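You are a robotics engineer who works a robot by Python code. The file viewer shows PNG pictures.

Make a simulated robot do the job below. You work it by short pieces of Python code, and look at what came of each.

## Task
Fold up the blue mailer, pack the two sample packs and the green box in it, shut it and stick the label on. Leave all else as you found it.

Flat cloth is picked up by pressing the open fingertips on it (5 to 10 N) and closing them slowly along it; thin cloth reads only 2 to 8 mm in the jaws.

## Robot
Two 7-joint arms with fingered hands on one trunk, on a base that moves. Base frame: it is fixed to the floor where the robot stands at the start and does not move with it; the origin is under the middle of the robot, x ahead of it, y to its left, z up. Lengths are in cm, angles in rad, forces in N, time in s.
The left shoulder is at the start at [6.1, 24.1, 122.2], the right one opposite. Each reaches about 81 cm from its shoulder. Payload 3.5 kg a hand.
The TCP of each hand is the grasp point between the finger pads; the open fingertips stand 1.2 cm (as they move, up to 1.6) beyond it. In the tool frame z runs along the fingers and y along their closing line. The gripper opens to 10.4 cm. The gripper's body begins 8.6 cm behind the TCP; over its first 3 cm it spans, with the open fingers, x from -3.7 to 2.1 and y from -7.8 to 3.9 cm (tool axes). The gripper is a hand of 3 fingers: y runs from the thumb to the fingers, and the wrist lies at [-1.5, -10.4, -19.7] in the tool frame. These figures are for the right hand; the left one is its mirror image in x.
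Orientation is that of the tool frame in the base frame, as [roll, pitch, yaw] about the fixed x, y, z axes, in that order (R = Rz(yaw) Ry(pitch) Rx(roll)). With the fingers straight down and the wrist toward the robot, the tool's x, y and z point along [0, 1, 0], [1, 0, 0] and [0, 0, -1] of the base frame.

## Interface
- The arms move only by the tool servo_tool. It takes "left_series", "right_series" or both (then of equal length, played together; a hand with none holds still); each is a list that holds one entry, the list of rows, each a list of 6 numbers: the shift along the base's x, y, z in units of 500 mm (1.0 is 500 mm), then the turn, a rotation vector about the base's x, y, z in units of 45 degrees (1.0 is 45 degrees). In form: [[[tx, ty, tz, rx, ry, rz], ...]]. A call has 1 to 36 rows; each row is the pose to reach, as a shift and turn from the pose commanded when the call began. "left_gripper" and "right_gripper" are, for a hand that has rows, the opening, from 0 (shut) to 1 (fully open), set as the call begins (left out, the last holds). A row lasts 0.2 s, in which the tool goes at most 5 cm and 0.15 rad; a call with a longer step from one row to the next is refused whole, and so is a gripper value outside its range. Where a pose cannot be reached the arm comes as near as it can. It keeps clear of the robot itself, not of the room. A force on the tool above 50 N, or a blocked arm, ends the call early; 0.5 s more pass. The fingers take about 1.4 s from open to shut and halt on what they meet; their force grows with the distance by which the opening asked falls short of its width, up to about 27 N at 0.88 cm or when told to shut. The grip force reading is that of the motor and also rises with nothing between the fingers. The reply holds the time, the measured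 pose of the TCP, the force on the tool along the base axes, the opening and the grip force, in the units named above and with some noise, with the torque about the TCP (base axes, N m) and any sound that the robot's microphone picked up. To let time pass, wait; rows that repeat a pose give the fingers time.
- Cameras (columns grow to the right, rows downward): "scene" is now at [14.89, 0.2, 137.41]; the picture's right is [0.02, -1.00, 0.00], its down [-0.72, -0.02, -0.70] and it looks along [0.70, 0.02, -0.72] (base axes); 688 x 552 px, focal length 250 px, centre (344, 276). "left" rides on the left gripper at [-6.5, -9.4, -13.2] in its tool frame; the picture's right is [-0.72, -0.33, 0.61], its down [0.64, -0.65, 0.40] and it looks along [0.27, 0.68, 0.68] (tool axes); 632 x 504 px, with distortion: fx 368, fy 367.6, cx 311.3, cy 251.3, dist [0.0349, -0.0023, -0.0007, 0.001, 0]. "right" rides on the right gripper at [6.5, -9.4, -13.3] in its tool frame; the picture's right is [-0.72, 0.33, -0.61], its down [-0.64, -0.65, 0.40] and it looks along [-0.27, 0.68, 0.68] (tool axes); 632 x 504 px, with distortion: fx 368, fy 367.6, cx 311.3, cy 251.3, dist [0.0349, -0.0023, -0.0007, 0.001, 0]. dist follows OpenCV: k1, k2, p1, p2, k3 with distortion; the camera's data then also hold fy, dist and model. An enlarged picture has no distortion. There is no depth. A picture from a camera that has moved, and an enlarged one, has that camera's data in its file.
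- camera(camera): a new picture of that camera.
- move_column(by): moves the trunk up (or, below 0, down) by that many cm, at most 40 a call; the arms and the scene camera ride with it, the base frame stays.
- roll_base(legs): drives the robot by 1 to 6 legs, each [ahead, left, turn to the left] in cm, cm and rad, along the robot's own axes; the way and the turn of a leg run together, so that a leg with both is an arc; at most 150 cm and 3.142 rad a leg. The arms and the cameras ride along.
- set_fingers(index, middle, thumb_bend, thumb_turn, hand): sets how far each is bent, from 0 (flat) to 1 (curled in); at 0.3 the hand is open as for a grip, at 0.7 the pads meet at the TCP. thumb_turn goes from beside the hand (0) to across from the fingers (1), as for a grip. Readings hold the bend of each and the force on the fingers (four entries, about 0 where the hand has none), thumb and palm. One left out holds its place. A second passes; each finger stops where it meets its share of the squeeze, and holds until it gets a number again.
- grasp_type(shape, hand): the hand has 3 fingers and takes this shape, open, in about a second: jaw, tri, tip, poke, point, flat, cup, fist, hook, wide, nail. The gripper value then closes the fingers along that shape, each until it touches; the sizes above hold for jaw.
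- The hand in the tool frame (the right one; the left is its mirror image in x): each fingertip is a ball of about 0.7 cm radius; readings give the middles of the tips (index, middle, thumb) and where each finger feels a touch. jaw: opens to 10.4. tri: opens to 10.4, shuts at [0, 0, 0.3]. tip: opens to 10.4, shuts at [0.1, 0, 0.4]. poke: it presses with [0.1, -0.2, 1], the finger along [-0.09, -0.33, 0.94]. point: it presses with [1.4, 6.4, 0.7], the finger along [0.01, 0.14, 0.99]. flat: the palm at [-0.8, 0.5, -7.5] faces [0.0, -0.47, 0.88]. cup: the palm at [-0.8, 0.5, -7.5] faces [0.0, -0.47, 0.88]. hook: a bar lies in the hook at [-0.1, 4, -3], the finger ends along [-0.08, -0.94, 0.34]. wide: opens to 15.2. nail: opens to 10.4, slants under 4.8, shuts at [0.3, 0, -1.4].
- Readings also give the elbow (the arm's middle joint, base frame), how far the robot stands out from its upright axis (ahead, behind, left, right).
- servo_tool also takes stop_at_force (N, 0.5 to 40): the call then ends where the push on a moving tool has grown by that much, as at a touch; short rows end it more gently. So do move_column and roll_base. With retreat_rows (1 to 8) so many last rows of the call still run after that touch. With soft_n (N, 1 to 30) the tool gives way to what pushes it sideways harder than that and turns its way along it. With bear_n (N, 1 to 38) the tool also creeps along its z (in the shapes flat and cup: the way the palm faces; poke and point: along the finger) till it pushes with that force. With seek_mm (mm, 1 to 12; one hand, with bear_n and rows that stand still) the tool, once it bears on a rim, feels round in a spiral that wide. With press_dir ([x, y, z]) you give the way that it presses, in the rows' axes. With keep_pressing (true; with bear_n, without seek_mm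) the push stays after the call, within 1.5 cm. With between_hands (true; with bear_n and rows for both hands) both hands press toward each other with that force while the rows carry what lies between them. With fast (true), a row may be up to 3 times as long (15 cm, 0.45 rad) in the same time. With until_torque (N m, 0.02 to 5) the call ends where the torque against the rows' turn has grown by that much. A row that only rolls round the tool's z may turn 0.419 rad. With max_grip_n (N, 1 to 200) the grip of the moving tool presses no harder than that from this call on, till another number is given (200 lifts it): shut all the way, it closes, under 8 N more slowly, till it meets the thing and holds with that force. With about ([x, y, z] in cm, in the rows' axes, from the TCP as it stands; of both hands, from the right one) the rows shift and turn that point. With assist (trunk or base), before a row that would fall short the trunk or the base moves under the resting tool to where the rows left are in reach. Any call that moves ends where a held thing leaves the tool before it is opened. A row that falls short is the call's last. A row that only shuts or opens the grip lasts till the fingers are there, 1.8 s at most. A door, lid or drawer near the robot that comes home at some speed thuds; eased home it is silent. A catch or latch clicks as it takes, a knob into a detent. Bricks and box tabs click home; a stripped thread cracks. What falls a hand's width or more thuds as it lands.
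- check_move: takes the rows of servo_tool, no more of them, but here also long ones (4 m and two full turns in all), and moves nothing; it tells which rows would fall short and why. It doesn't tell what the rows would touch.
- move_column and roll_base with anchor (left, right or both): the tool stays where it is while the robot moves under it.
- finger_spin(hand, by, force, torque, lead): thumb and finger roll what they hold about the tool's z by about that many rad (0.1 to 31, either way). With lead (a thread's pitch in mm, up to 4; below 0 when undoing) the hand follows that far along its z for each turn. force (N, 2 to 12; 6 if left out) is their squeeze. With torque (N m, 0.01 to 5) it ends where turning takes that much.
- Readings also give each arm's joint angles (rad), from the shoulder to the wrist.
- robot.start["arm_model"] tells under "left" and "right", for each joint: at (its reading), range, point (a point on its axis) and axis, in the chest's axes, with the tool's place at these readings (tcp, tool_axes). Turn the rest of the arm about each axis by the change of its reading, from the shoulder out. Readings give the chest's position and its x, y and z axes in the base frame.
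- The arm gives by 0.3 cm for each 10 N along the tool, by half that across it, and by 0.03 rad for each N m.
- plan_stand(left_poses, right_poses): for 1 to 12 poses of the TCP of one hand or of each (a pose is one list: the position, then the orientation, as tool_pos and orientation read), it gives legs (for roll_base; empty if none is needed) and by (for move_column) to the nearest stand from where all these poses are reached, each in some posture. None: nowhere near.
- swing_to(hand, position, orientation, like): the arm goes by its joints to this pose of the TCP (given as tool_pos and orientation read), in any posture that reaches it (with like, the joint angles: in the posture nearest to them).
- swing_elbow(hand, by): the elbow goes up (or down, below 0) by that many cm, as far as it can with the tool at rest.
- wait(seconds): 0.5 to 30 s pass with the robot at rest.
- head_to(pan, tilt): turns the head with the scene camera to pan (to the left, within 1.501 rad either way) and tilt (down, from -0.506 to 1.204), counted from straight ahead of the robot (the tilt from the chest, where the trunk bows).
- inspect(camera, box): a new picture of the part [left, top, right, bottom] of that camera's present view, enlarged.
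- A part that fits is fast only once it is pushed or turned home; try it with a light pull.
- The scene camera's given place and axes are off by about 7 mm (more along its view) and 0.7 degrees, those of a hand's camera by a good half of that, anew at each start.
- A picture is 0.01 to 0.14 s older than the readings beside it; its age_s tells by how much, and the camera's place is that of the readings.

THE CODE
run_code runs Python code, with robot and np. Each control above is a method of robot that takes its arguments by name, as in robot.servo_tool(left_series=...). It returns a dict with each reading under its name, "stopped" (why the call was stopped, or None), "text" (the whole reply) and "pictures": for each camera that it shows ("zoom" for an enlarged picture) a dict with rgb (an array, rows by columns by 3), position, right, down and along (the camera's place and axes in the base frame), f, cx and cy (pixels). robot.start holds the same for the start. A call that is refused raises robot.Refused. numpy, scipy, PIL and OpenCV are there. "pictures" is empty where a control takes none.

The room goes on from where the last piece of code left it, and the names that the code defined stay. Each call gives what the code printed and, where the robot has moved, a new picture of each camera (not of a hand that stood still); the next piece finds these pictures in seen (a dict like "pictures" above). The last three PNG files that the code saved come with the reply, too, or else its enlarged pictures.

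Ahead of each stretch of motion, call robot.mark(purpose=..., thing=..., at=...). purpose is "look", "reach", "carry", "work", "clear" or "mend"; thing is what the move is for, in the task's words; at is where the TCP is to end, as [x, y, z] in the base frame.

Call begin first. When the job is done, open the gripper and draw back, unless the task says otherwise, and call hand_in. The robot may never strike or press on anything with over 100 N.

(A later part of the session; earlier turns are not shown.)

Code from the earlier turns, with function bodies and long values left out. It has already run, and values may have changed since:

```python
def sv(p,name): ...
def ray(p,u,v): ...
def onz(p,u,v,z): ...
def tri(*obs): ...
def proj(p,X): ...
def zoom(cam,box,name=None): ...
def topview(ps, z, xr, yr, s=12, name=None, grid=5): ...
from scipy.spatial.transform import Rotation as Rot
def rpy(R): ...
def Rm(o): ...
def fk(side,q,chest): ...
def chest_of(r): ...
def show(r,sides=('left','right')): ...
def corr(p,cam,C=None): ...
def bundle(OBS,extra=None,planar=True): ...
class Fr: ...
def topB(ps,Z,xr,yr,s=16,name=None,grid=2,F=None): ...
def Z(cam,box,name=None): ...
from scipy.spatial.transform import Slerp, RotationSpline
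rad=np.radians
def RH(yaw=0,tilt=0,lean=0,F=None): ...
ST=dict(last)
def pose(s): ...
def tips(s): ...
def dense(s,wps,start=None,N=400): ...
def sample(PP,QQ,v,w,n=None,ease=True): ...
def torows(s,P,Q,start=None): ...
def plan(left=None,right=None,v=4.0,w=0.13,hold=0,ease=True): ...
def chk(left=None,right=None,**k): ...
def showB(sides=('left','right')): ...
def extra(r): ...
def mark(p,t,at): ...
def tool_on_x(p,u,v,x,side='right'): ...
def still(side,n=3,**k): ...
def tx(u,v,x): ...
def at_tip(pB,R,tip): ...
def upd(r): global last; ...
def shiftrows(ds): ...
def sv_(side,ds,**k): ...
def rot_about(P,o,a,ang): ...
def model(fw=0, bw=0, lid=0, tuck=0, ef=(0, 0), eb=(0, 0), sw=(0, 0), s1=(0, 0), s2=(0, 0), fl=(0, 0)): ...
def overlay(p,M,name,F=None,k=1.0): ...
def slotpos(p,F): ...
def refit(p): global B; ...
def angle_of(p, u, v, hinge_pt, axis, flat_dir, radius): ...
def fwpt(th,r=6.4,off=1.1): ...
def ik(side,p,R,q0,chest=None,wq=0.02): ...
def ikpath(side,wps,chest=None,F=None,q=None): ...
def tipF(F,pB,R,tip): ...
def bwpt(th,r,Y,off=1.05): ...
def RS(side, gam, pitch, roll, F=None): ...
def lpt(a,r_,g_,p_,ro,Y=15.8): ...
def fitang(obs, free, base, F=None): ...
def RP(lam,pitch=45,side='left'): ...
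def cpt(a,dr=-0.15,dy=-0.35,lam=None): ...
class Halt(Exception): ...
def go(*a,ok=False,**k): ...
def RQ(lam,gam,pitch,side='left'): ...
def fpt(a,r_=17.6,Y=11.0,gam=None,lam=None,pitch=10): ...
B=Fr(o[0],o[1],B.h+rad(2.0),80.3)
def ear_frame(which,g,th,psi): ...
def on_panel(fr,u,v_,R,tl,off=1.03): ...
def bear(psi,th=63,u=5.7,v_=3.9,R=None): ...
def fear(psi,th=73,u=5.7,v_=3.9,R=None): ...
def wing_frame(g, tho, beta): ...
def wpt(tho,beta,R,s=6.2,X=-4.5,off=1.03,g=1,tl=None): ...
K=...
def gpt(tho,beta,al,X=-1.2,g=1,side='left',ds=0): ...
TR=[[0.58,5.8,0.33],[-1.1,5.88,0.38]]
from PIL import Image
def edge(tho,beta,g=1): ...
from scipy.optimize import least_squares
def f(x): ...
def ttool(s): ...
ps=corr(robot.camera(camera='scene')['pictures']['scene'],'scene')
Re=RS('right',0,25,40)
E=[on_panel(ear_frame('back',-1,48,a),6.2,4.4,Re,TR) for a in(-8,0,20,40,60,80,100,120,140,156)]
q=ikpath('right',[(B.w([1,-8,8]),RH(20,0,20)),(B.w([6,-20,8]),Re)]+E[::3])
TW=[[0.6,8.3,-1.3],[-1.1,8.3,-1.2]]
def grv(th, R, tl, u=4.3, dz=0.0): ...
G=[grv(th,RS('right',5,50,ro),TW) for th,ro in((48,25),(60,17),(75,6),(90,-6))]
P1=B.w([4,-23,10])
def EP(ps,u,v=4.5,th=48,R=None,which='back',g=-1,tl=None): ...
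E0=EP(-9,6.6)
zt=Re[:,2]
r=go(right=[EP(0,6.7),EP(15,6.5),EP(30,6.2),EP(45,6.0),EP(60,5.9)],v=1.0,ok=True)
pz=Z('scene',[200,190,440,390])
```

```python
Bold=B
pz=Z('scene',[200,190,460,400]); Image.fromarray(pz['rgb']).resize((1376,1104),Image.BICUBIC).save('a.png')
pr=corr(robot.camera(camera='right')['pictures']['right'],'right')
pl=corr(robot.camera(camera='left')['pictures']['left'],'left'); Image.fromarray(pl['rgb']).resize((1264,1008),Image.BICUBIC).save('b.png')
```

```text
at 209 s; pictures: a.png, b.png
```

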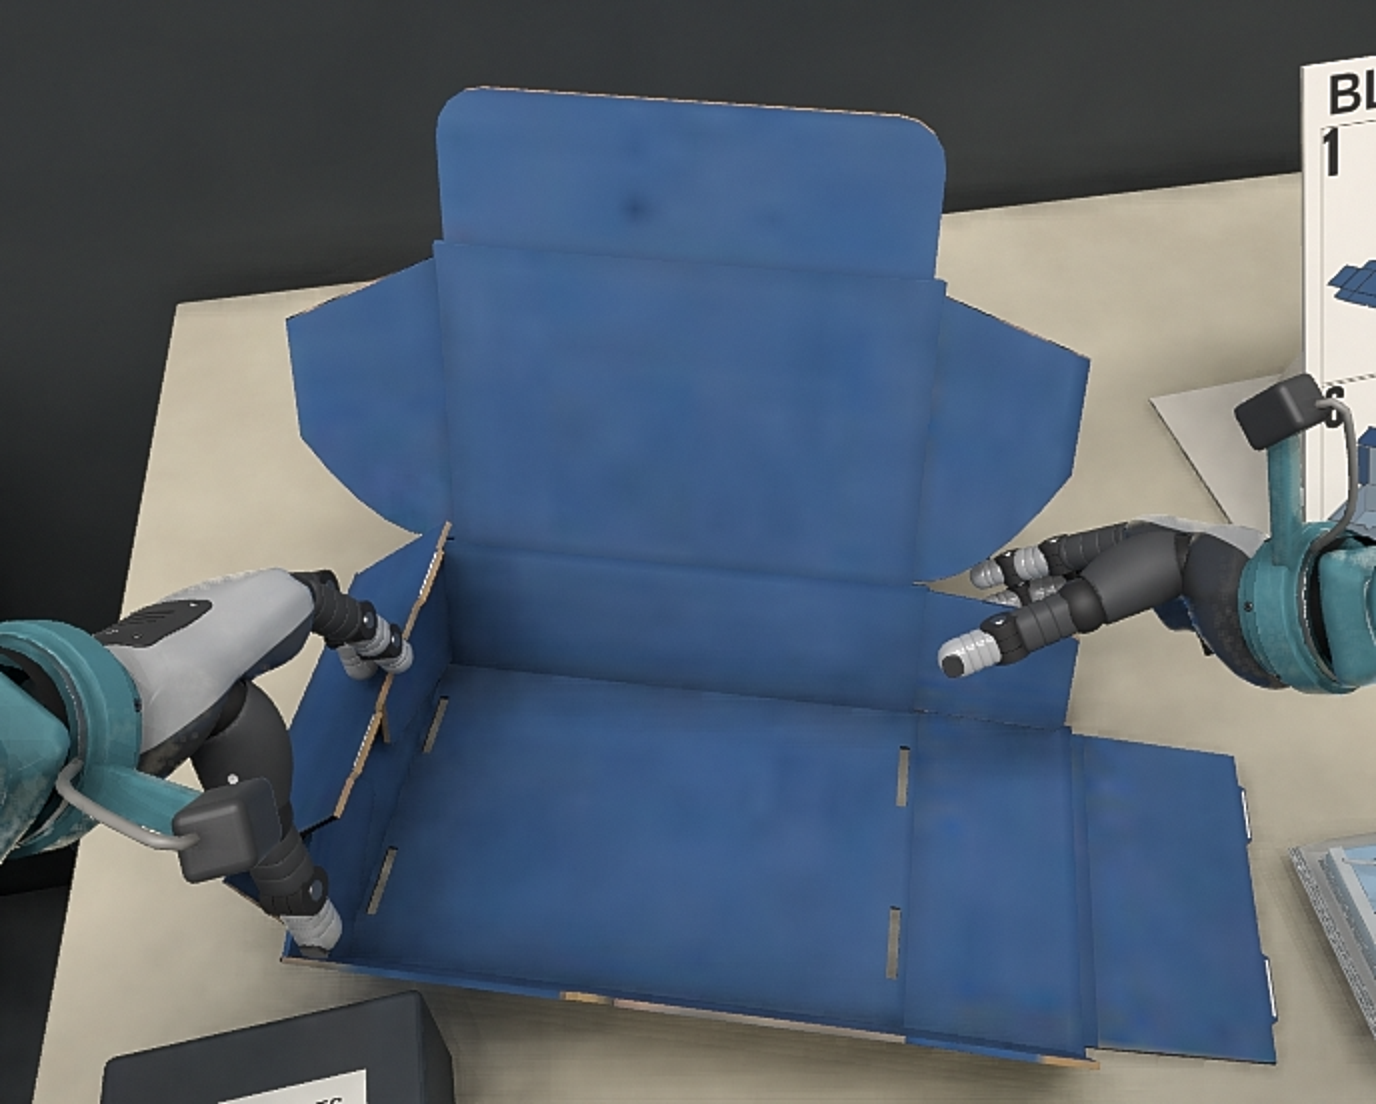

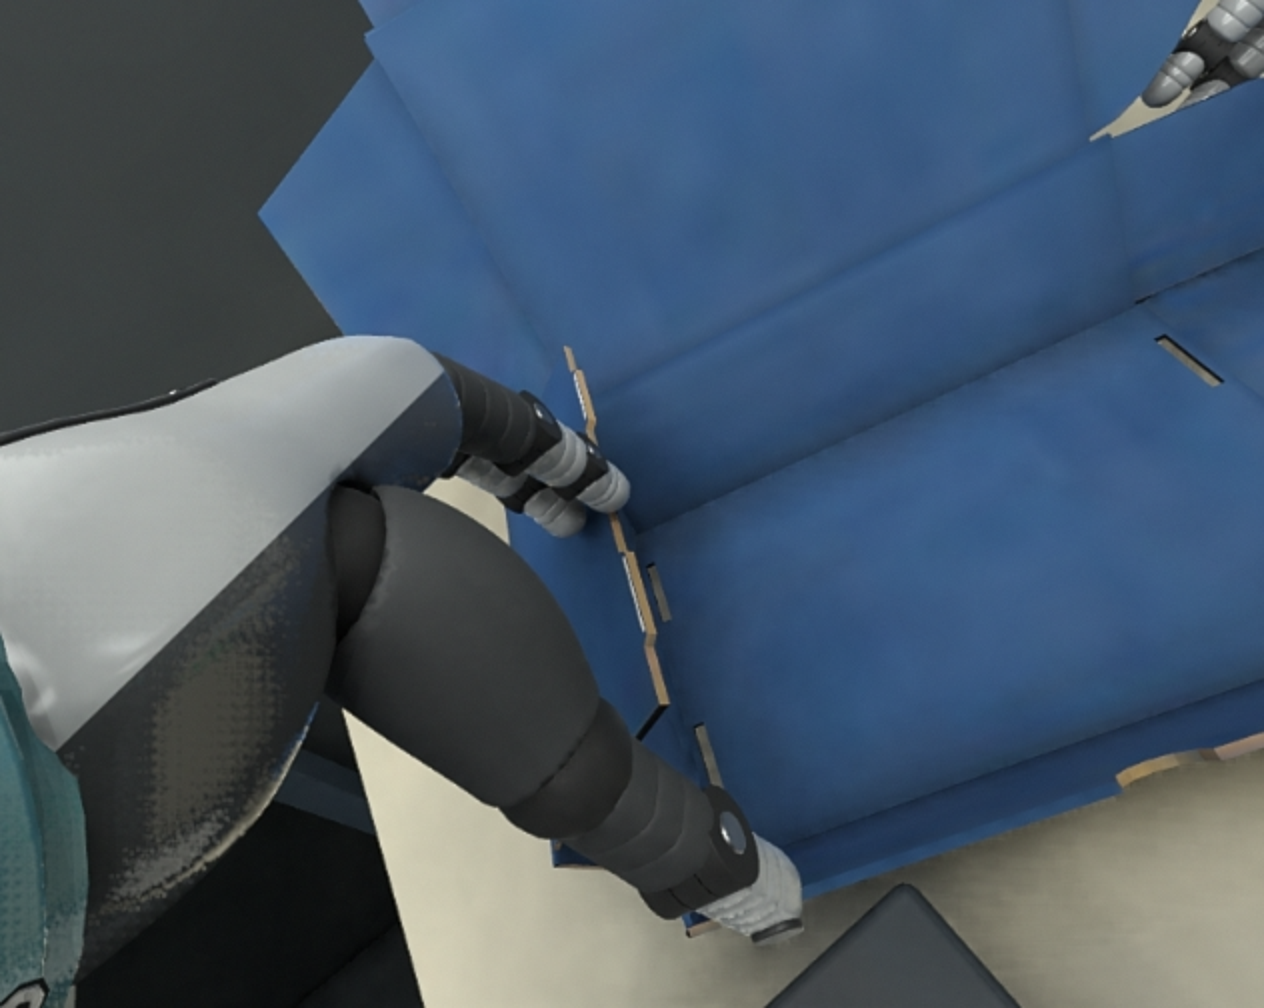

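```python
h2=lambda u,v:((u+.5)/2-.5,(v+.5)/2-.5)
OB=[(pz,'pt',(4.3,12.08,0),436,725),(pz,'pt',(-4.3,12.08,0),383,881),(pz,'pt',(4.3,-12.08,0),903,776),(pz,'pt',(-4.3,-12.08,0),894,942),
(pz,'in0',2,1232,757),(pz,'in0',1,1276,1062),(pz,'pt',(8.1,12.4,0),452,663),(pz,'lid',2,434,241),(pz,'lid',1,946,281),(pz,'lid',0,918,583),(pz,'front',5,283,960),
(pl,'pt',(4.3,-12.08,0),1189,361),(pl,'pt',(4.3,12.08,0),658,592),(pl,'lid',2,367,36),(pl,'lid',0,1093,139),(pl,'pt',(8.1,-12.4,0),1140,301),(pl,'front',5,688,935),
(pz,'in1',2,448,523),(pz,'in1',1,338,817),(pl,'in1',2,569,348),(pl,'in1',1,666,705)]
def res(x):
    M=model(**{**K,'fw':x[6],'bw':x[7],'lid':x[8],'sw':[x[9],x[10]],'s1':[0,x[11]/2],'s2':[0,x[11]/2],'eb':[0,85]})
    Rm=Rot.from_euler('xyz',np.radians(x[3:6])).as_matrix(); out=[]
    for p,n,i,u,v in OB:
        X=np.array(i,float) if n=='pt' else M[n][i]
        out.append(proj(p,Bold.w(Rm@X+x[:3]))[0]-h2(u,v))
    return np.concatenate(out)
s=least_squares(res,[0,0,0,0,0,-5,67,58,3,0,62,76],loss='soft_l1',f_scale=1.5); print(s.x.round(2)); print(s.fun.reshape(-1,2).round(1).tolist())
```

```text
[-1.31  0.21 -0.14 -0.4  -0.36 -7.51 67.31 70.61  0.17 -0.44 66.51 73.42]
[[1.0, -0.7], [0.4, -0.8], [0.8, -0.2], [0.1, 0.3], [2.5, 0.6], [1.1, 1.0], [0.7, -0.4], [-1.1, -1.7], [-0.1, -2.3], [-2.2, 0.4], [0.1, -1.6], [0.4, 0.9], [1.5, 1.1], [-3.7, -0.5], [-0.5, 2.8], [-2.2, 4.0], [2.1, 0.3], [2.3, -0.5], [1.0, -1.7], [-0.5, 0.5], [-0.3, 1.2]]
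at 209 s; pictures: none, as the robot has not moved
```

```python
o_=Bold.w([-1.3,0.2,0]); B=Fr(o_[0],o_[1],Bold.h-rad(7.45),Bold.o[2]); print(B.o,np.degrees(B.h))
K.update(bw=70.6,lid=0,eb=[0,85],sw=[0,66.5],s1=[0,36.7],s2=[0,36.7])
def earc(P,th,ps,which='back',g=-1):
    o,e,v,n=ear_frame(which,g,th,ps); return np.round([[(x-o)@e,(x-o)@v,(x-o)@n] for x in np.atleast_2d(P)],2).tolist()
print(earc(B.b(tips('right')),70.6,0)); showB()
TRw=ttool('right')[:2]
overlay(corr(robot.camera(camera='right')['pictures']['right'],'right'),model(**K),'a.png',k=2)
def grv(th,ps,R,tl,u=4.3,dz=0.0,top=7.27):
    o,e,v,n=ear_frame('back',-1,th,ps); T=np.array(tl)@R.T@B.R
    d=T[0]-T[1]; ni=0.98+d@n          # index centre, outward of the inner face (board: 0 to 0.28)
    off=max(-ni,ni-0.28,0); h=np.sqrt(max(0.7**2-off**2,0.04))
    c=o+u*e+(top+h+dz)*v+ni*n
    return (B.w(c-T[0]),R)
for ga,pi,ro in((0,45,-10),(0,45,-15),(5,45,-12),(5,40,-15)):
    R=RS('right',ga,pi,ro); print(ga,pi,ro)
    for th,ps in((71,0),(85,20),(89,45),(90,90)):
        w_=grv(th,ps,R,TRw); P=np.array([B.b(w_[0]+R@x) for x in list(TRw)+[np.array([0,-6,.1])]]); print('  ',th,ps,earc(P[:2],th,ps),P.round(1).tolist())
```

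```text
[71.63  0.53 80.3 ] -3.6773215479452515
[[2.55, 8.01, 1.37], [3.17, 6.44, 0.9], [0.85, 10.77, -10.07]]
left B [-6.54 10.   13.35] tips [[-0.88, 10.11, 13.12], [-0.85, 11.63, 12.73], [-12.41, 9.17, 13.26]] F [-0.7, 0.4, 1.6] open 9.7 g 0.0 ff [0.2, 1.3, 0.1, 0.0, 0.0, 0.1] elb [36.39, 30.29, 96.38] q [0.208, 0.466, -0.309, 2.423, 0.37, -1.625, 0.744]
right B [  7.01 -14.42  10.14] tips [[12.05, -14.95, 7.1], [11.09, -15.57, 5.77], [2.18, -13.25, 13.51]] F [-0.1, 0.3, -0.8] open 10.5 g 0.0 ff [0.1, 0.3, 0.0, 0.0, 0.0, 0.0] elb [44.09, -38.87, 95.83] q [0.356, 0.302, -0.237, 1.805, 0.798, -1.264, 1.306]
0 45 -10
   71 0 [[4.3, 7.97, 0.18], [5.43, 6.89, 0.98]] [[10.9, -16.7, 7.5], [11.3, -17.8, 6.2], [-0.7, -18.7, 5.7]]
   85 20 [[4.3, 7.97, 0.11], [5.19, 6.73, 0.98]] [[7.4, -16.5, 8.1], [7.8, -17.6, 6.8], [-4.1, -18.5, 6.3]]
   89 45 [[4.3, 7.96, -0.12], [4.8, 6.68, 0.98]] [[5.1, -15.4, 8.0], [5.5, -16.5, 6.7], [-6.5, -17.4, 6.2]]
   90 90 [[4.3, 7.95, -0.15], [3.9, 6.67, 0.98]] [[3.8, -12.3, 8.0], [4.2, -13.4, 6.7], [-7.8, -14.3, 6.2]]
0 45 -15
   71 0 [[4.3, 7.97, 0.05], [5.4, 6.96, 0.98]] [[10.7, -16.7, 7.5], [11.3, -17.8, 6.3], [-0.6, -19.4, 5.0]]
   85 20 [[4.3, 7.97, -0.01], [5.11, 6.77, 0.98]] [[7.3, -16.4, 8.1], [7.9, -17.5, 6.8], [-4.0, -19.2, 5.6]]
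   89 45 [[4.3, 7.94, -0.2], [4.67, 6.7, 0.98]] [[5.1, -15.3, 8.0], [5.6, -16.4, 6.7], [-6.2, -18.0, 5.5]]
   90 90 [[4.3, 7.96, -0.12], [3.75, 6.71, 0.98]] [[3.8, -12.3, 8.0], [4.3, -13.4, 6.7], [-7.5, -15.0, 5.5]]
5 45 -12
   71 0 [[4.3, 7.97, 0.22], [5.45, 6.88, 0.98]] [[10.9, -16.7, 7.5], [11.3, -17.9, 6.2], [-0.7, -18.0, 5.4]]
   85 20 [[4.3, 7.97, 0.14], [5.22, 6.73, 0.98]] [[7.5, -16.5, 8.1], [7.8, -17.6, 6.8], [-4.2, -17.8, 6.0]]
   89 45 [[4.3, 7.96, -0.11], [4.84, 6.69, 0.98]] [[5.1, -15.4, 8.0], [5.5, -16.5, 6.7], [-6.5, -16.7, 5.9]]
   90 90 [[4.3, 7.95, -0.17], [3.94, 6.67, 0.98]] [[3.8, -12.2, 7.9], [4.2, -13.4, 6.7], [-7.8, -13.5, 5.9]]
5 40 -15
   71 0 [[4.3, 7.97, 0.11], [5.33, 6.85, 0.98]] [[10.8, -16.7, 7.5], [11.3, -17.7, 6.2], [-0.7, -18.2, 4.8]]
   85 20 [[4.3, 7.97, 0.09], [5.07, 6.67, 0.98]] [[7.4, -16.5, 8.1], [7.9, -17.5, 6.7], [-4.1, -18.0, 5.3]]
   89 45 [[4.3, 7.96, -0.09], [4.69, 6.63, 0.98]] [[5.1, -15.4, 8.0], [5.6, -16.4, 6.7], [-6.3, -16.9, 5.3]]
   90 90 [[4.3, 7.97, -0.05], [3.84, 6.62, 0.98]] [[3.8, -12.4, 8.0], [4.3, -13.4, 6.6], [-7.7, -13.9, 5.2]]
at 211 s; pictures: a.png
```

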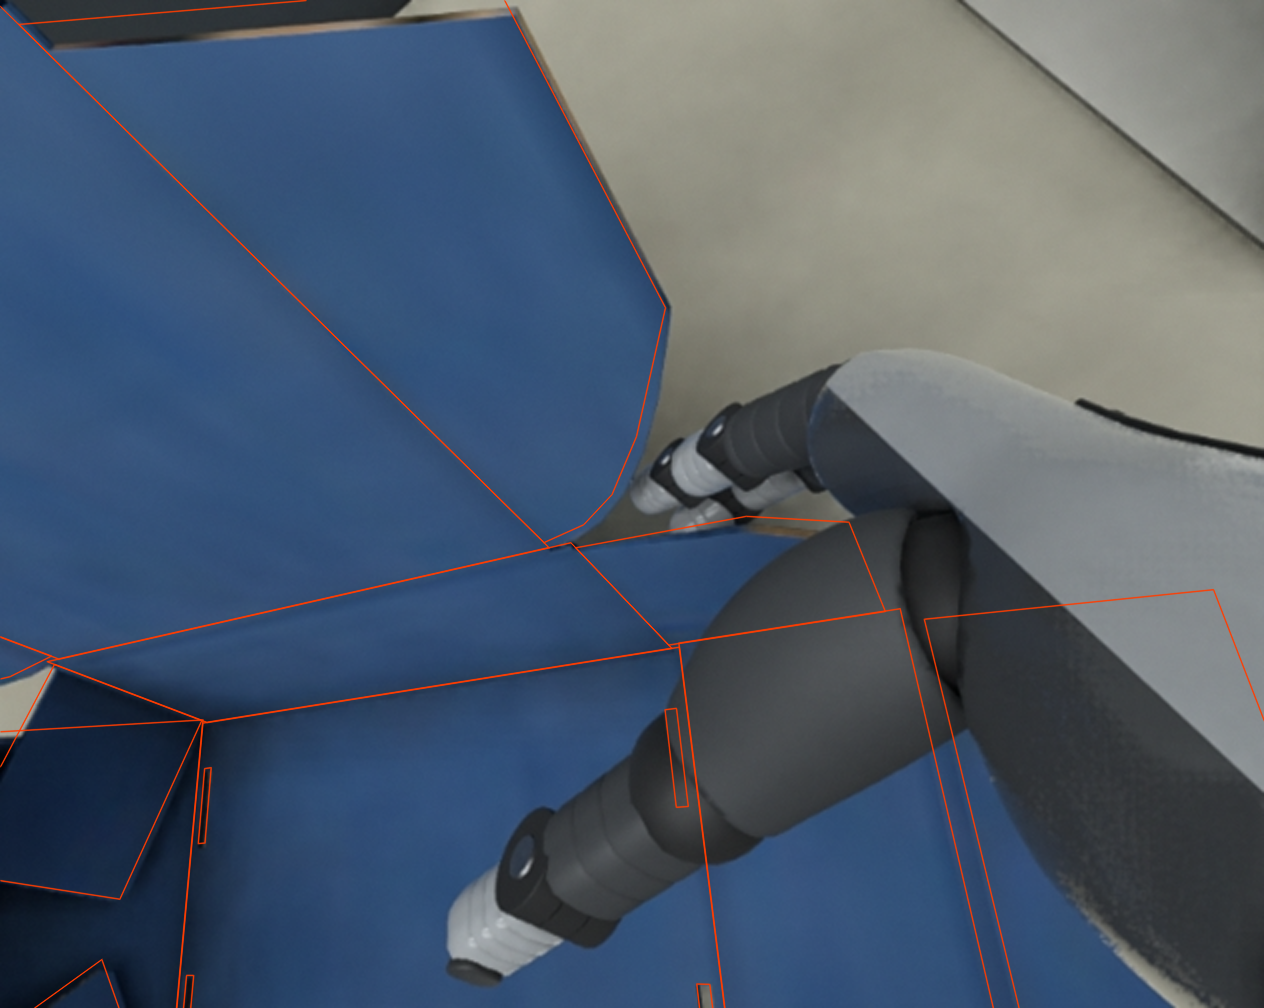

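```python
def toolpt(p,u,v,side,x):
    P,R=pose(side); o,d=ray(p,u,v); o=(o-P)@R; d=d@R; t=(x-o[0])/d[0]; return (o+t*d).round(2)
prz=Z('right',[290,160,470,304]); Image.fromarray(prz['rgb']).resize((1264,1008),Image.BICUBIC).save('a.png')
pr=corr(robot.camera(camera='right')['pictures']['right'],'right')
for n,u,v,x in(('idx tip',650,497,.6),('idx dip',665,462,1.35),('idx pip',717,430,1.4),('idx mcp',850,400,1.0),('mid tip',685,522,-1.1),('th ip',522,857,.9),('th tip',478,945,0)):
    print(n,toolpt(pr,*h2(u,v),'right',x))
print(ST['right_fingertips'],ST['right_bend'])
p2=Z('scene',[370,270,450,334]); Image.fromarray(p2['rgb']).resize((1376,1104),Image.BICUBIC).save('b.png')
```

```text
idx tip [ 0.6   4.91 -0.26]
idx dip [ 1.35  4.55 -1.85]
idx pip [ 1.4   4.25 -3.91]
idx mcp [ 1.    2.7  -7.59]
mid tip [-1.1   5.87  0.42]
th ip [ 0.9  -5.59 -2.23]
th tip [ 0.   -6.48 -0.2 ]
[[0.65, 5.87, 0.27], [-1.1, 5.97, 0.38], [-0.04, -6.0, 0.14]] [0.31, 0.29, 0.3, 0.97]
at 214 s; pictures: a.png, b.png
```

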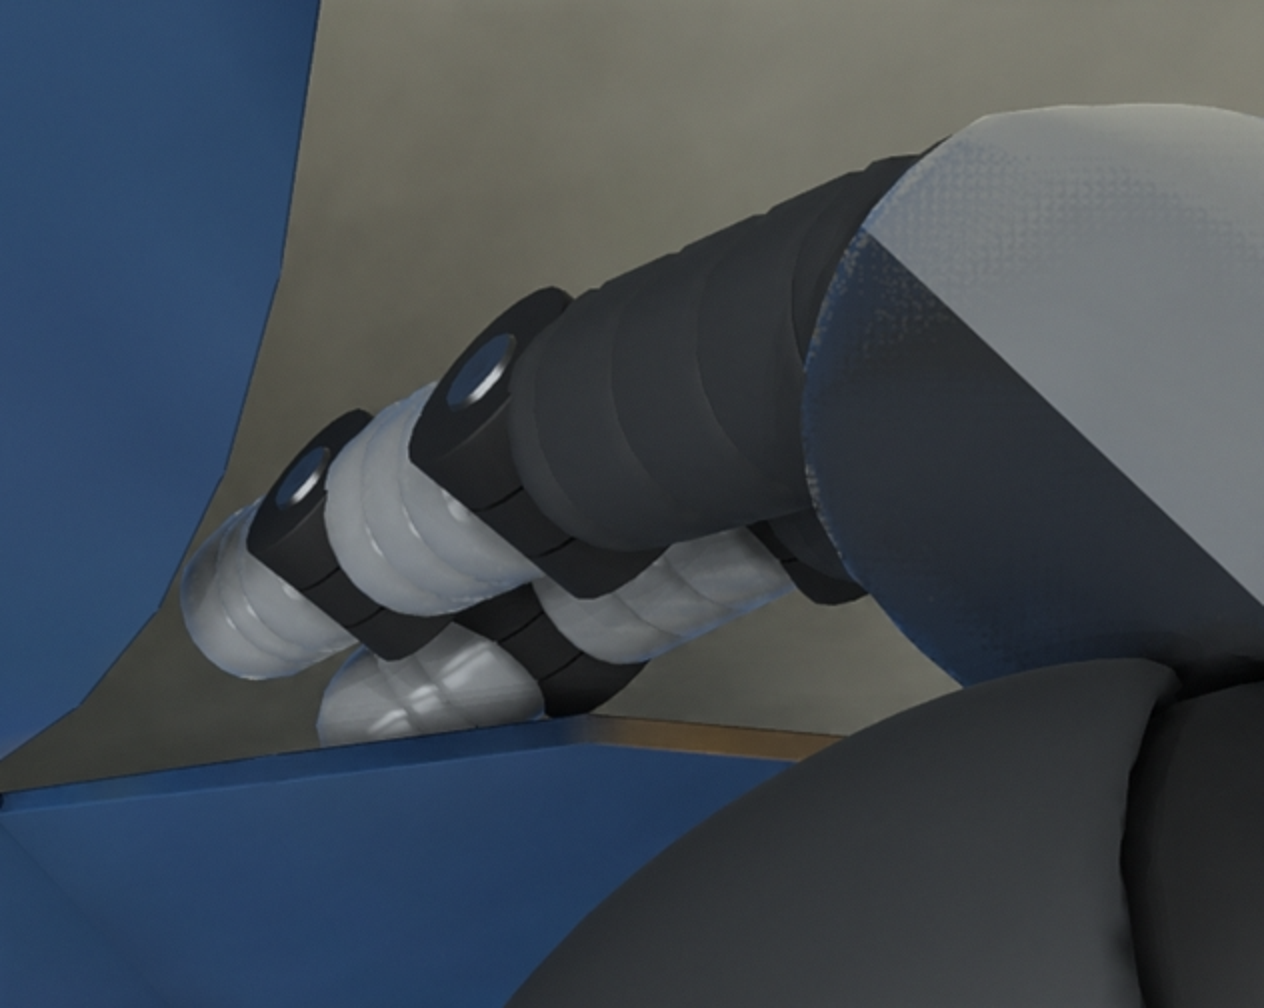

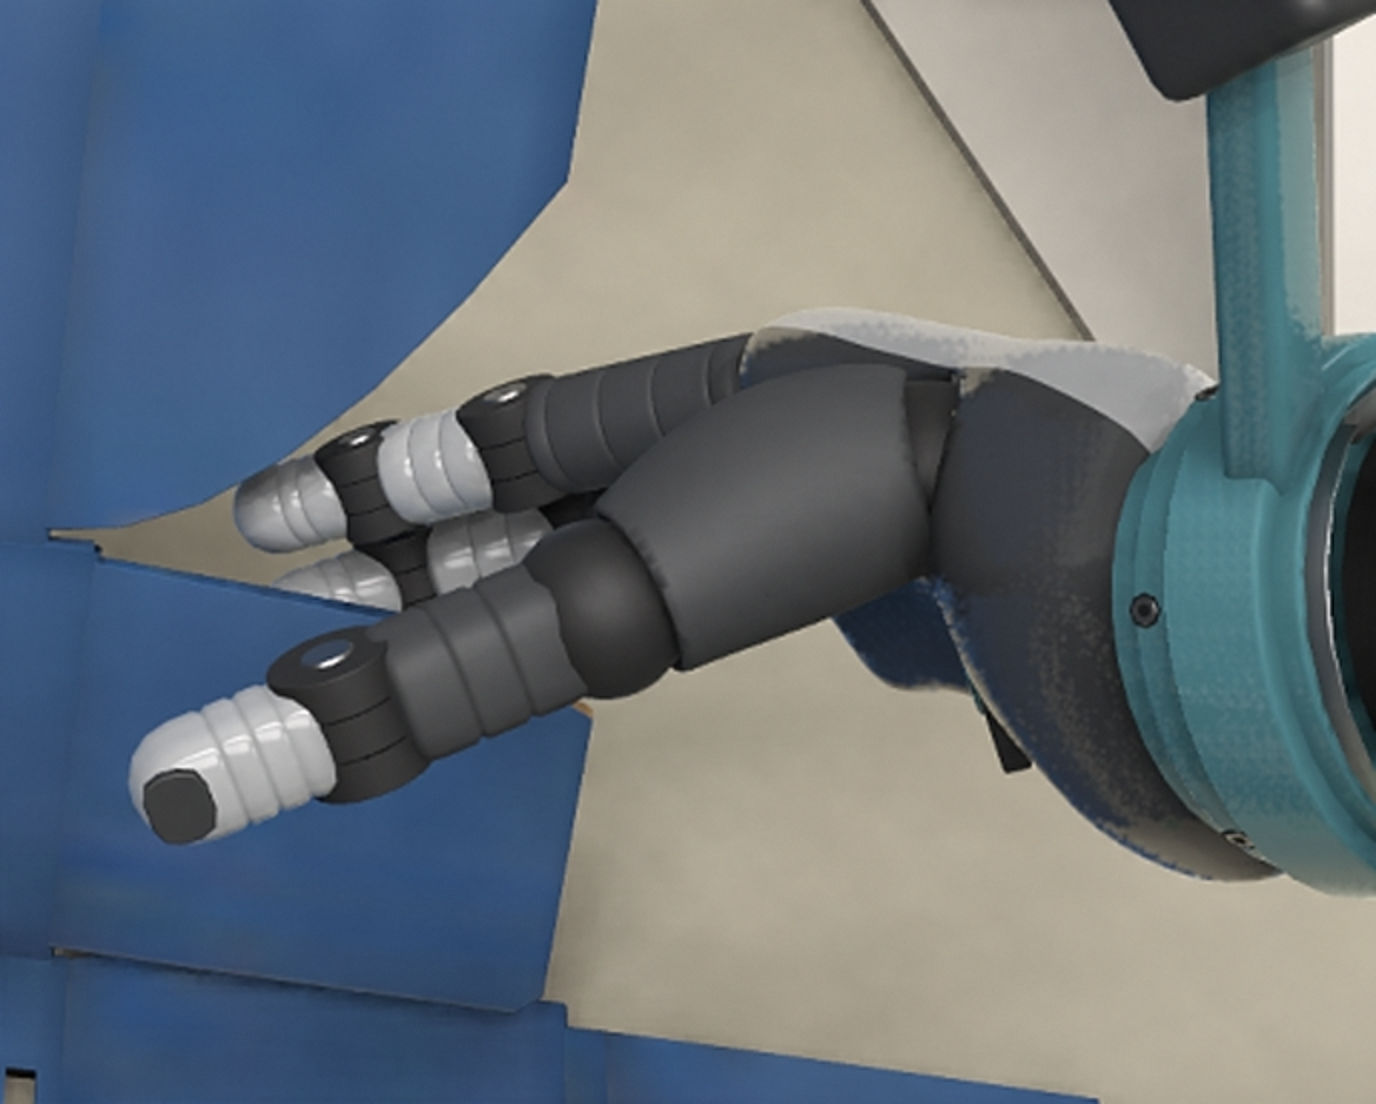

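```python
def go_p(left=None,right=None,ok=False,quiet=False,**k):
    a={}
    for s,L in(('left',left),('right',right)):
        if L: a[s+'_series']=[torows(s,np.array([x[0] for x in L]),Rot.from_matrix(np.array([x[1] for x in L])))]
    r=upd(robot.servo_tool(**a,**k)); extra(r)
    if not quiet: showB([s for s,x in(('left',left),('right',right)) if x])
    if r.get('stopped') and not ok: raise Halt(r['stopped'])
    return r
def slerp(Ra,Rb,t): return Slerp([0,1],Rot.from_matrix(np.array([Ra,Rb])))(t).as_matrix()
TW=np.array([[0.66,8.13,-1.37],[-1.18,7.99,-1.26]]); THW=np.array([-0.11,-8.27,-1.42])
R1=RS('right',-22,40,-3); G0=grv(70,2,R1,TW,u=4.4,dz=0.25)
p0,Rr=pose('right'); m0=tips('right')[1]; m1=G0[0]+R1@TW[1]; t0=ttool('right')[1]
ts=np.cumsum([.6,1,1,1,1,1,1,1,.5]); ts/=ts[-1]; L=[]
for i,t in enumerate(ts):
    R=slerp(Rr,R1,t); f=min((i+1)/3,1); L.append((m0+(m1-m0)*t-R@(t0+(TW[1]-t0)*f),R))
print([earc(B.b(np.array([x[0]+x[1]@a for a in TW])),70.6,2) for x in L[2::2]])
GG=[grv(th,ps,RS('right',*a),TW,u=4.4) for th,ps,a in((78,8,(-21,40,-1)),(86,22,(-16,41,4)),(89,45,(-6,43,9)),(90,70,(4,44,10)),(91,90,(12,45,8)))]
ikpath('right',[L[-1]]+GG)
mark('reach','blue mailer: top edge of the right back ear',L[-1][0])
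r=go_p(right=L,right_gripper=1.0)
print(ST['right_fingertips'],ST['right_touch'],earc(B.b(tips('right')),70.6,2))
pz=Z('scene',[200,190,460,400]); overlay(pz,model(**K),'a.png',k=1.5)
prz=Z('right',[230,120,470,312]); overlay(prz,model(**K),'b.png',k=1.5)
```

```text
[[[2.99, 8.22, 1.23], [3.87, 6.6, 1.02]], [[3.45, 8.28, 0.84], [4.43, 6.73, 1.03]], [[3.96, 8.27, 0.45], [4.99, 6.85, 1.04]], [[4.4, 8.22, 0.17], [5.4, 6.94, 1.05]]]
tcp [  3.2 -19.5   6. ] err 0.0 0 q [ 0.25  0.37 -0.09  1.63  1.3  -1.15 -0.04] elb [-28. -44.  15.] wr [ -0. -39.  17.] d 44
tcp [  1.6 -19.2   6.4] err 0.0 0 q [ 0.18  0.37 -0.08  1.73  1.24 -1.14  0.07] elb [-29. -44.  15.] wr [ -2. -38.  18.] d 42
tcp [ -0.7 -17.9   7.1] err 0.0 0 q [ 0.06  0.32 -0.07  1.95  1.   -1.13  0.33] elb [-33. -43.  14.] wr [ -7. -36.  19.] d 37
tcp [ -2.9 -15.2   7.5] err 0.0 0 q [-0.07  0.12 -0.09  2.16  0.57 -1.18  0.6 ] elb [-38. -37.  13.] wr [-12. -31.  21.] d 32
tcp [ -4.  -11.9   7.6] err 0.0 0 q [-0.17 -0.09 -0.19  2.24  0.2  -1.15  0.73] elb [-42. -31.  13.] wr [-15. -25.  21.] d 31
tcp [-4.1 -9.3  7.3] err 0.0 0 q [-0.24 -0.23 -0.28  2.21 -0.06 -1.05  0.79] elb [-44. -27.  15.] wr [-17. -21.  21.] d 31
  > right joints allow a turn about the tool's z of: [2.967, -1.396]
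right B [  3.05 -19.62   6.06] tips [[10.83, -16.88, 7.76], [11.29, -17.76, 6.43], [-4.1, -24.02, 6.74]] F [-0.4, -1.3, 0.5] open 15.15 g 0.1 ff [0.0, 0.0, 0.0, 0.0, 0.0, 0.0] elb [41.54, -45.09, 97.53] q [0.272, 0.517, -0.251, 1.63, 1.417, -1.0, 0.002]
[[0.62, 8.29, -1.38], [-1.03, 8.29, -1.29], [0.07, -8.28, -1.51]] None [[4.48, 8.23, 0.16], [5.33, 7.13, 1.05], [12.09, 2.31, -13.33]]
at 217 s; pictures: scene, right, a.png, b.png
```

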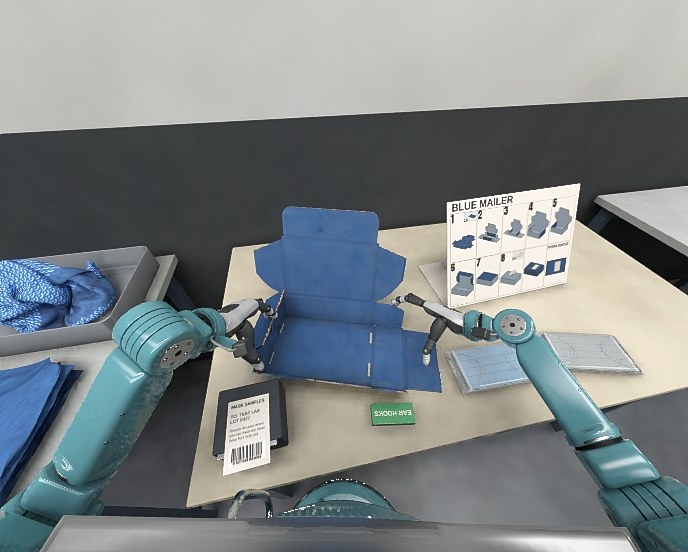

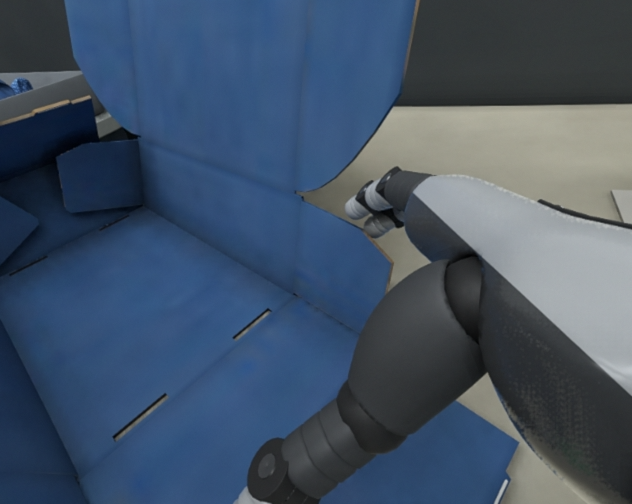

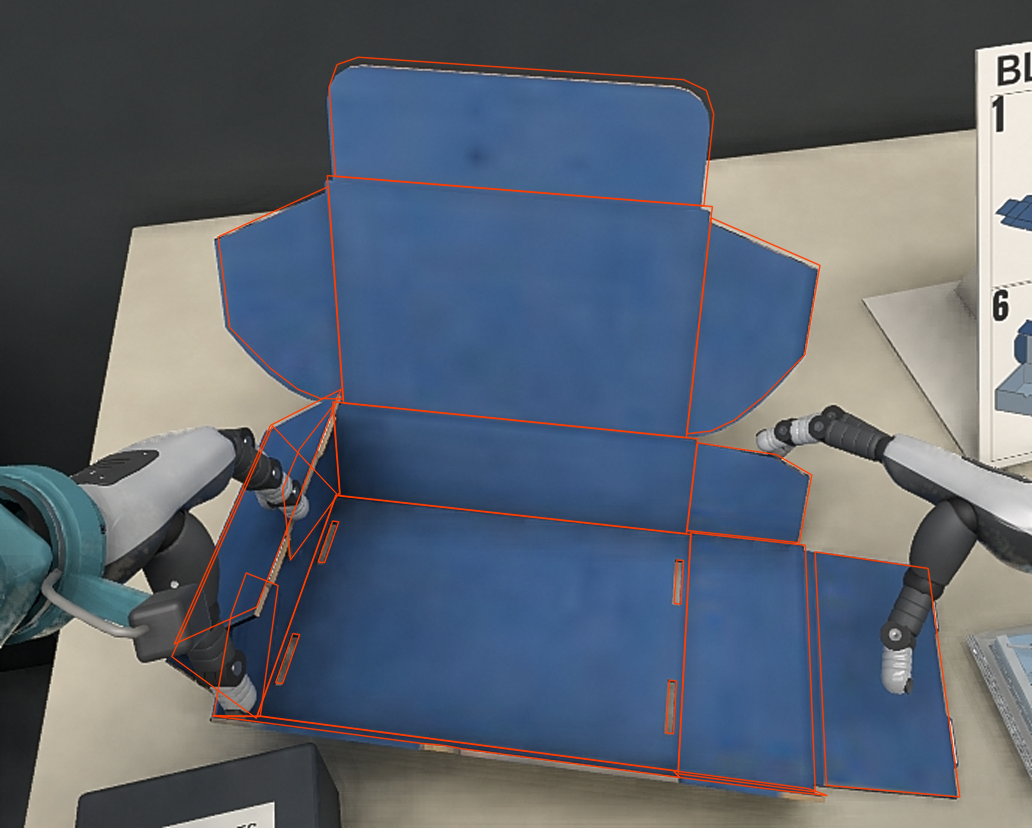

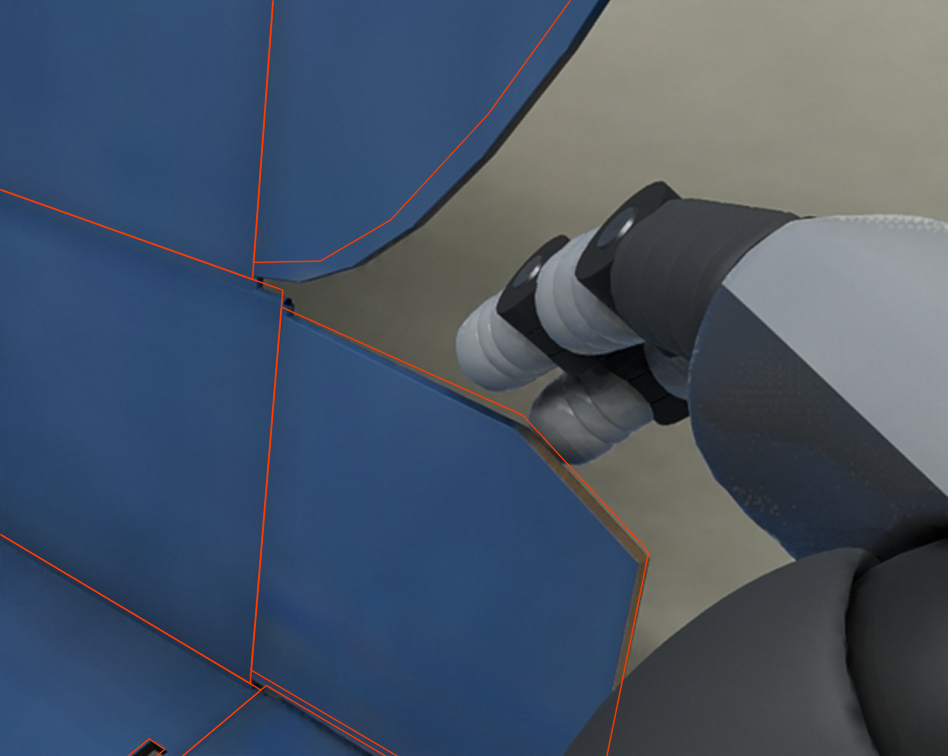

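```python
TW=ttool('right')[:2]
o,e,v,n=ear_frame('back',-1,71,2)
mark('work','blue mailer: press on the right back ear',pose('right')[0]+B.R@(-0.6*v))
r=sv_('right',[-0.15*n-0.2*v,-0.2*n-0.4*v,-0.2*n-0.55*v,-0.2*n-0.55*v,-0.2*n-0.55*v,-0.2*n-0.55*v],bear_n=6,press_dir=list(B.R@(-v)))
print(ST['right_fingertips'],earc(B.b(tips('right')),70.6,2))
prz=Z('right',[230,120,470,312]); overlay(prz,model(**K),'b.png',k=1.5)
```

```text
> right joints allow a turn about the tool's z of: [3.142, -1.396]
right B [  2.55 -19.62   5.25] tips [[10.54, -16.98, 7.26], [10.85, -17.95, 5.77], [-4.62, -24.0, 5.81]] F [2.2, 0.3, 5.6] open 15.19 g 0.1 ff [6.1, 0.4, 0.0, 0.0, 0.0, 0.0] elb [40.85, -44.6, 97.11] q [0.244, 0.508, -0.246, 1.623, 1.426, -0.976, -0.04]
touch [[0.54, 8.35, -1.23], [-0.69, 7.78, -1.3], None]
[[0.66, 8.48, -1.6], [-1.13, 8.29, -1.43], [0.07, -8.28, -1.51]] [[4.58, 7.66, 0.05], [5.53, 6.35, 0.87], [12.08, 1.25, -13.51]]
at 219 s; pictures: scene, right, b.png
```

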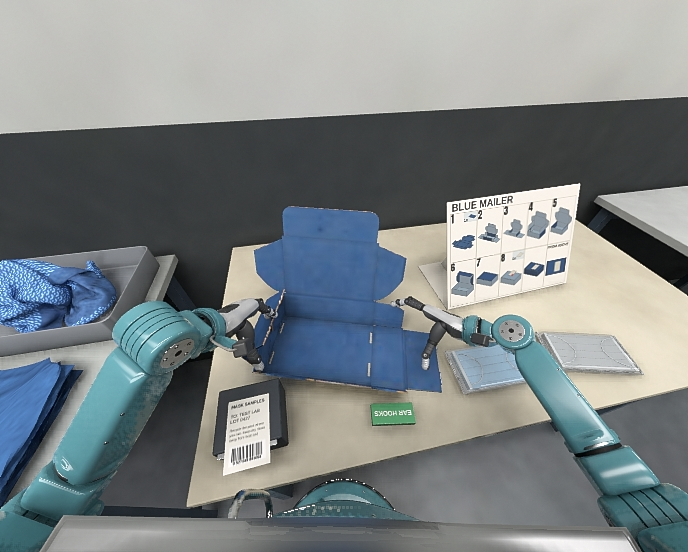

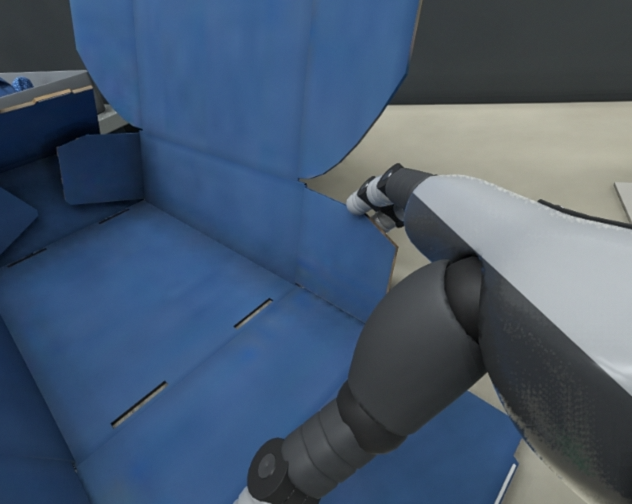

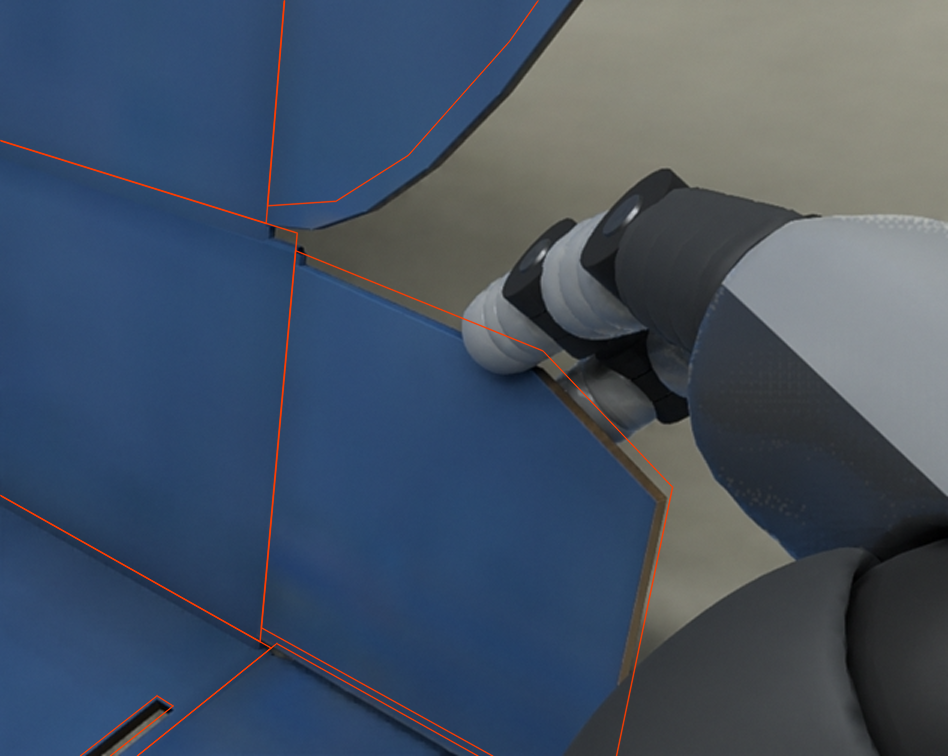

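```python
TW=ttool('right')[:2]
def GV(th,ps,a,u=4.55): return grv(th,ps,RS('right',*a),TW,u=u,top=6.96)
print(B.b(GV(71,2,(-22,40,-3))[0]),B.b(pose('right')[0]))
GG=[GV(78,6,(-21,40,-1)),GV(85,18,(-17,41,3)),GV(88,42,(-7,43,9))]
mark('work','blue mailer: back wall upright, right back ear in',GG[-1][0])
r=go(right=GG,v=0.9,w=0.06,bear_n=6,press_dir=[0,0,-1],ok=True)
print(ST['right_touch'],earc(B.b(tips('right')),88,42)); showB(['left'])
K.update(bw=88,eb=[42,85])
pz=Z('scene',[200,190,460,400]); overlay(pz,model(**K),'a.png',k=1.5)
prz=Z('right',[230,120,470,312]); overlay(prz,model(**K),'b.png',k=1.5)
```

```text
[  2.6  -19.63   5.36] [  2.55 -19.62   5.25]
  > right joints allow a turn about the tool's z of: [1.222, -0.524]
right B [ -2.94 -15.45   5.67] tips [[5.51, -16.01, 6.2], [5.37, -17.05, 4.76], [-11.03, -16.57, 7.71]] F [3.0, -2.0, 4.1] open 15.18 g 0.0 ff [5.2, 0.2, 0.1, 0.0, 0.0, 0.0] elb [33.02, -41.12, 94.59] q [-0.044, 0.36, -0.253, 2.103, 0.616, -0.979, 0.791]
[[0.4, 8.13, -1.12], None, None] [[4.56, 6.11, 0.33], [5.39, 4.66, 0.96], [16.07, 7.04, -11.62]]
left B [-6.56 10.   13.37] tips [[-0.68, 10.1, 13.3], [-0.87, 11.63, 12.75], [-12.43, 9.17, 13.28]] F [-0.5, 0.1, 1.6] open 9.78 g 0.0 ff [0.0, 1.3, 0.0, 0.1, 0.0, 0.0] elb [36.37, 30.14, 96.08] q [0.208, 0.466, -0.309, 2.423, 0.37, -1.625, 0.744]
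at 221 s; pictures: scene, right, a.png, b.png
```

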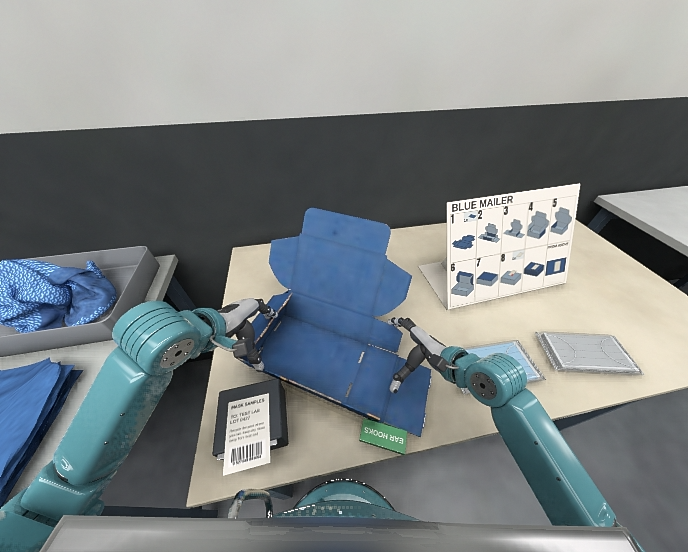

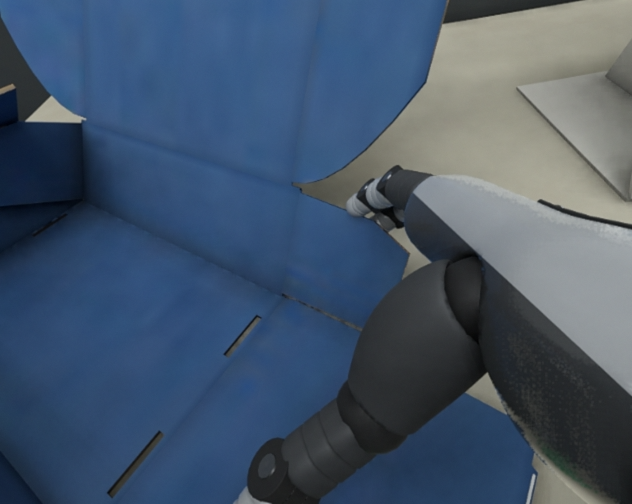

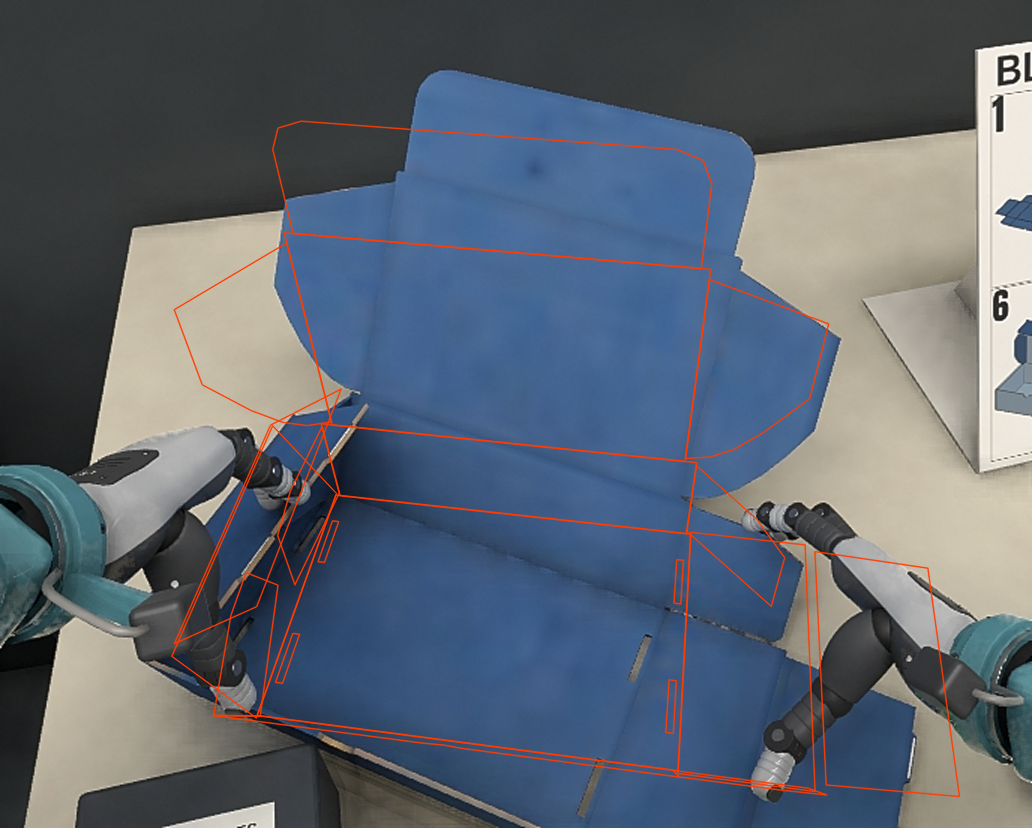

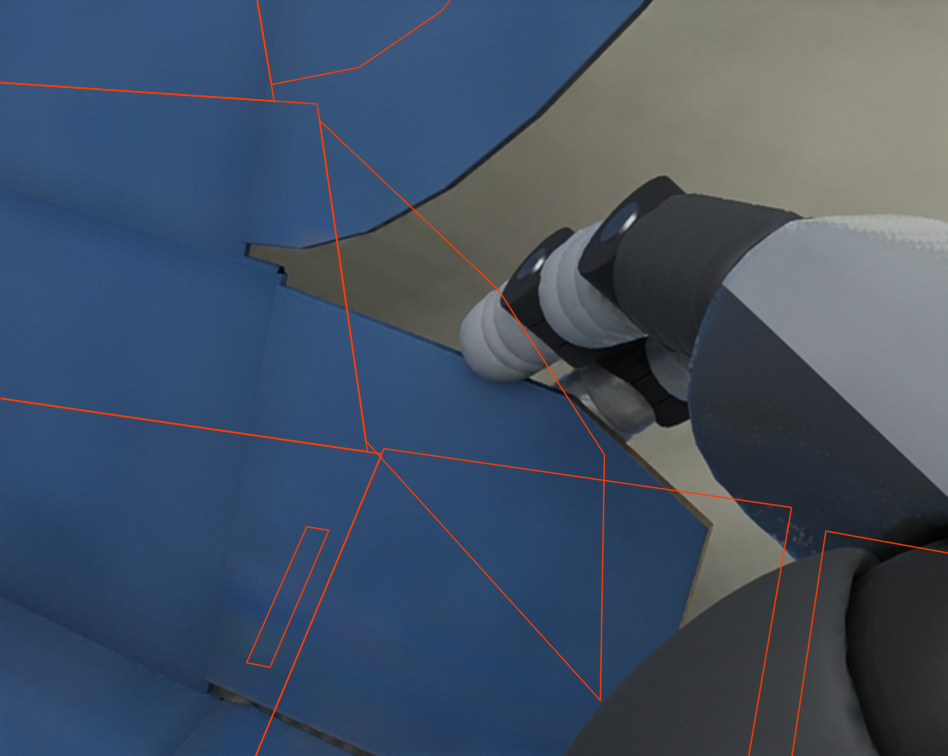

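```python
pz=Z('scene',[190,195,490,480]); Image.fromarray(pz['rgb']).resize((1376,1104),Image.BICUBIC).save('a.png')
pl=corr(robot.camera(camera='left')['pictures']['left'],'left'); Image.fromarray(pl['rgb']).resize((1264,1008),Image.BICUBIC).save('b.png')
pr=corr(robot.camera(camera='right')['pictures']['right'],'right'); Image.fromarray(pr['rgb']).resize((1264,1008),Image.BICUBIC).save('c.png')
```

```text
at 221 s; pictures: a.png, b.png, c.png
```

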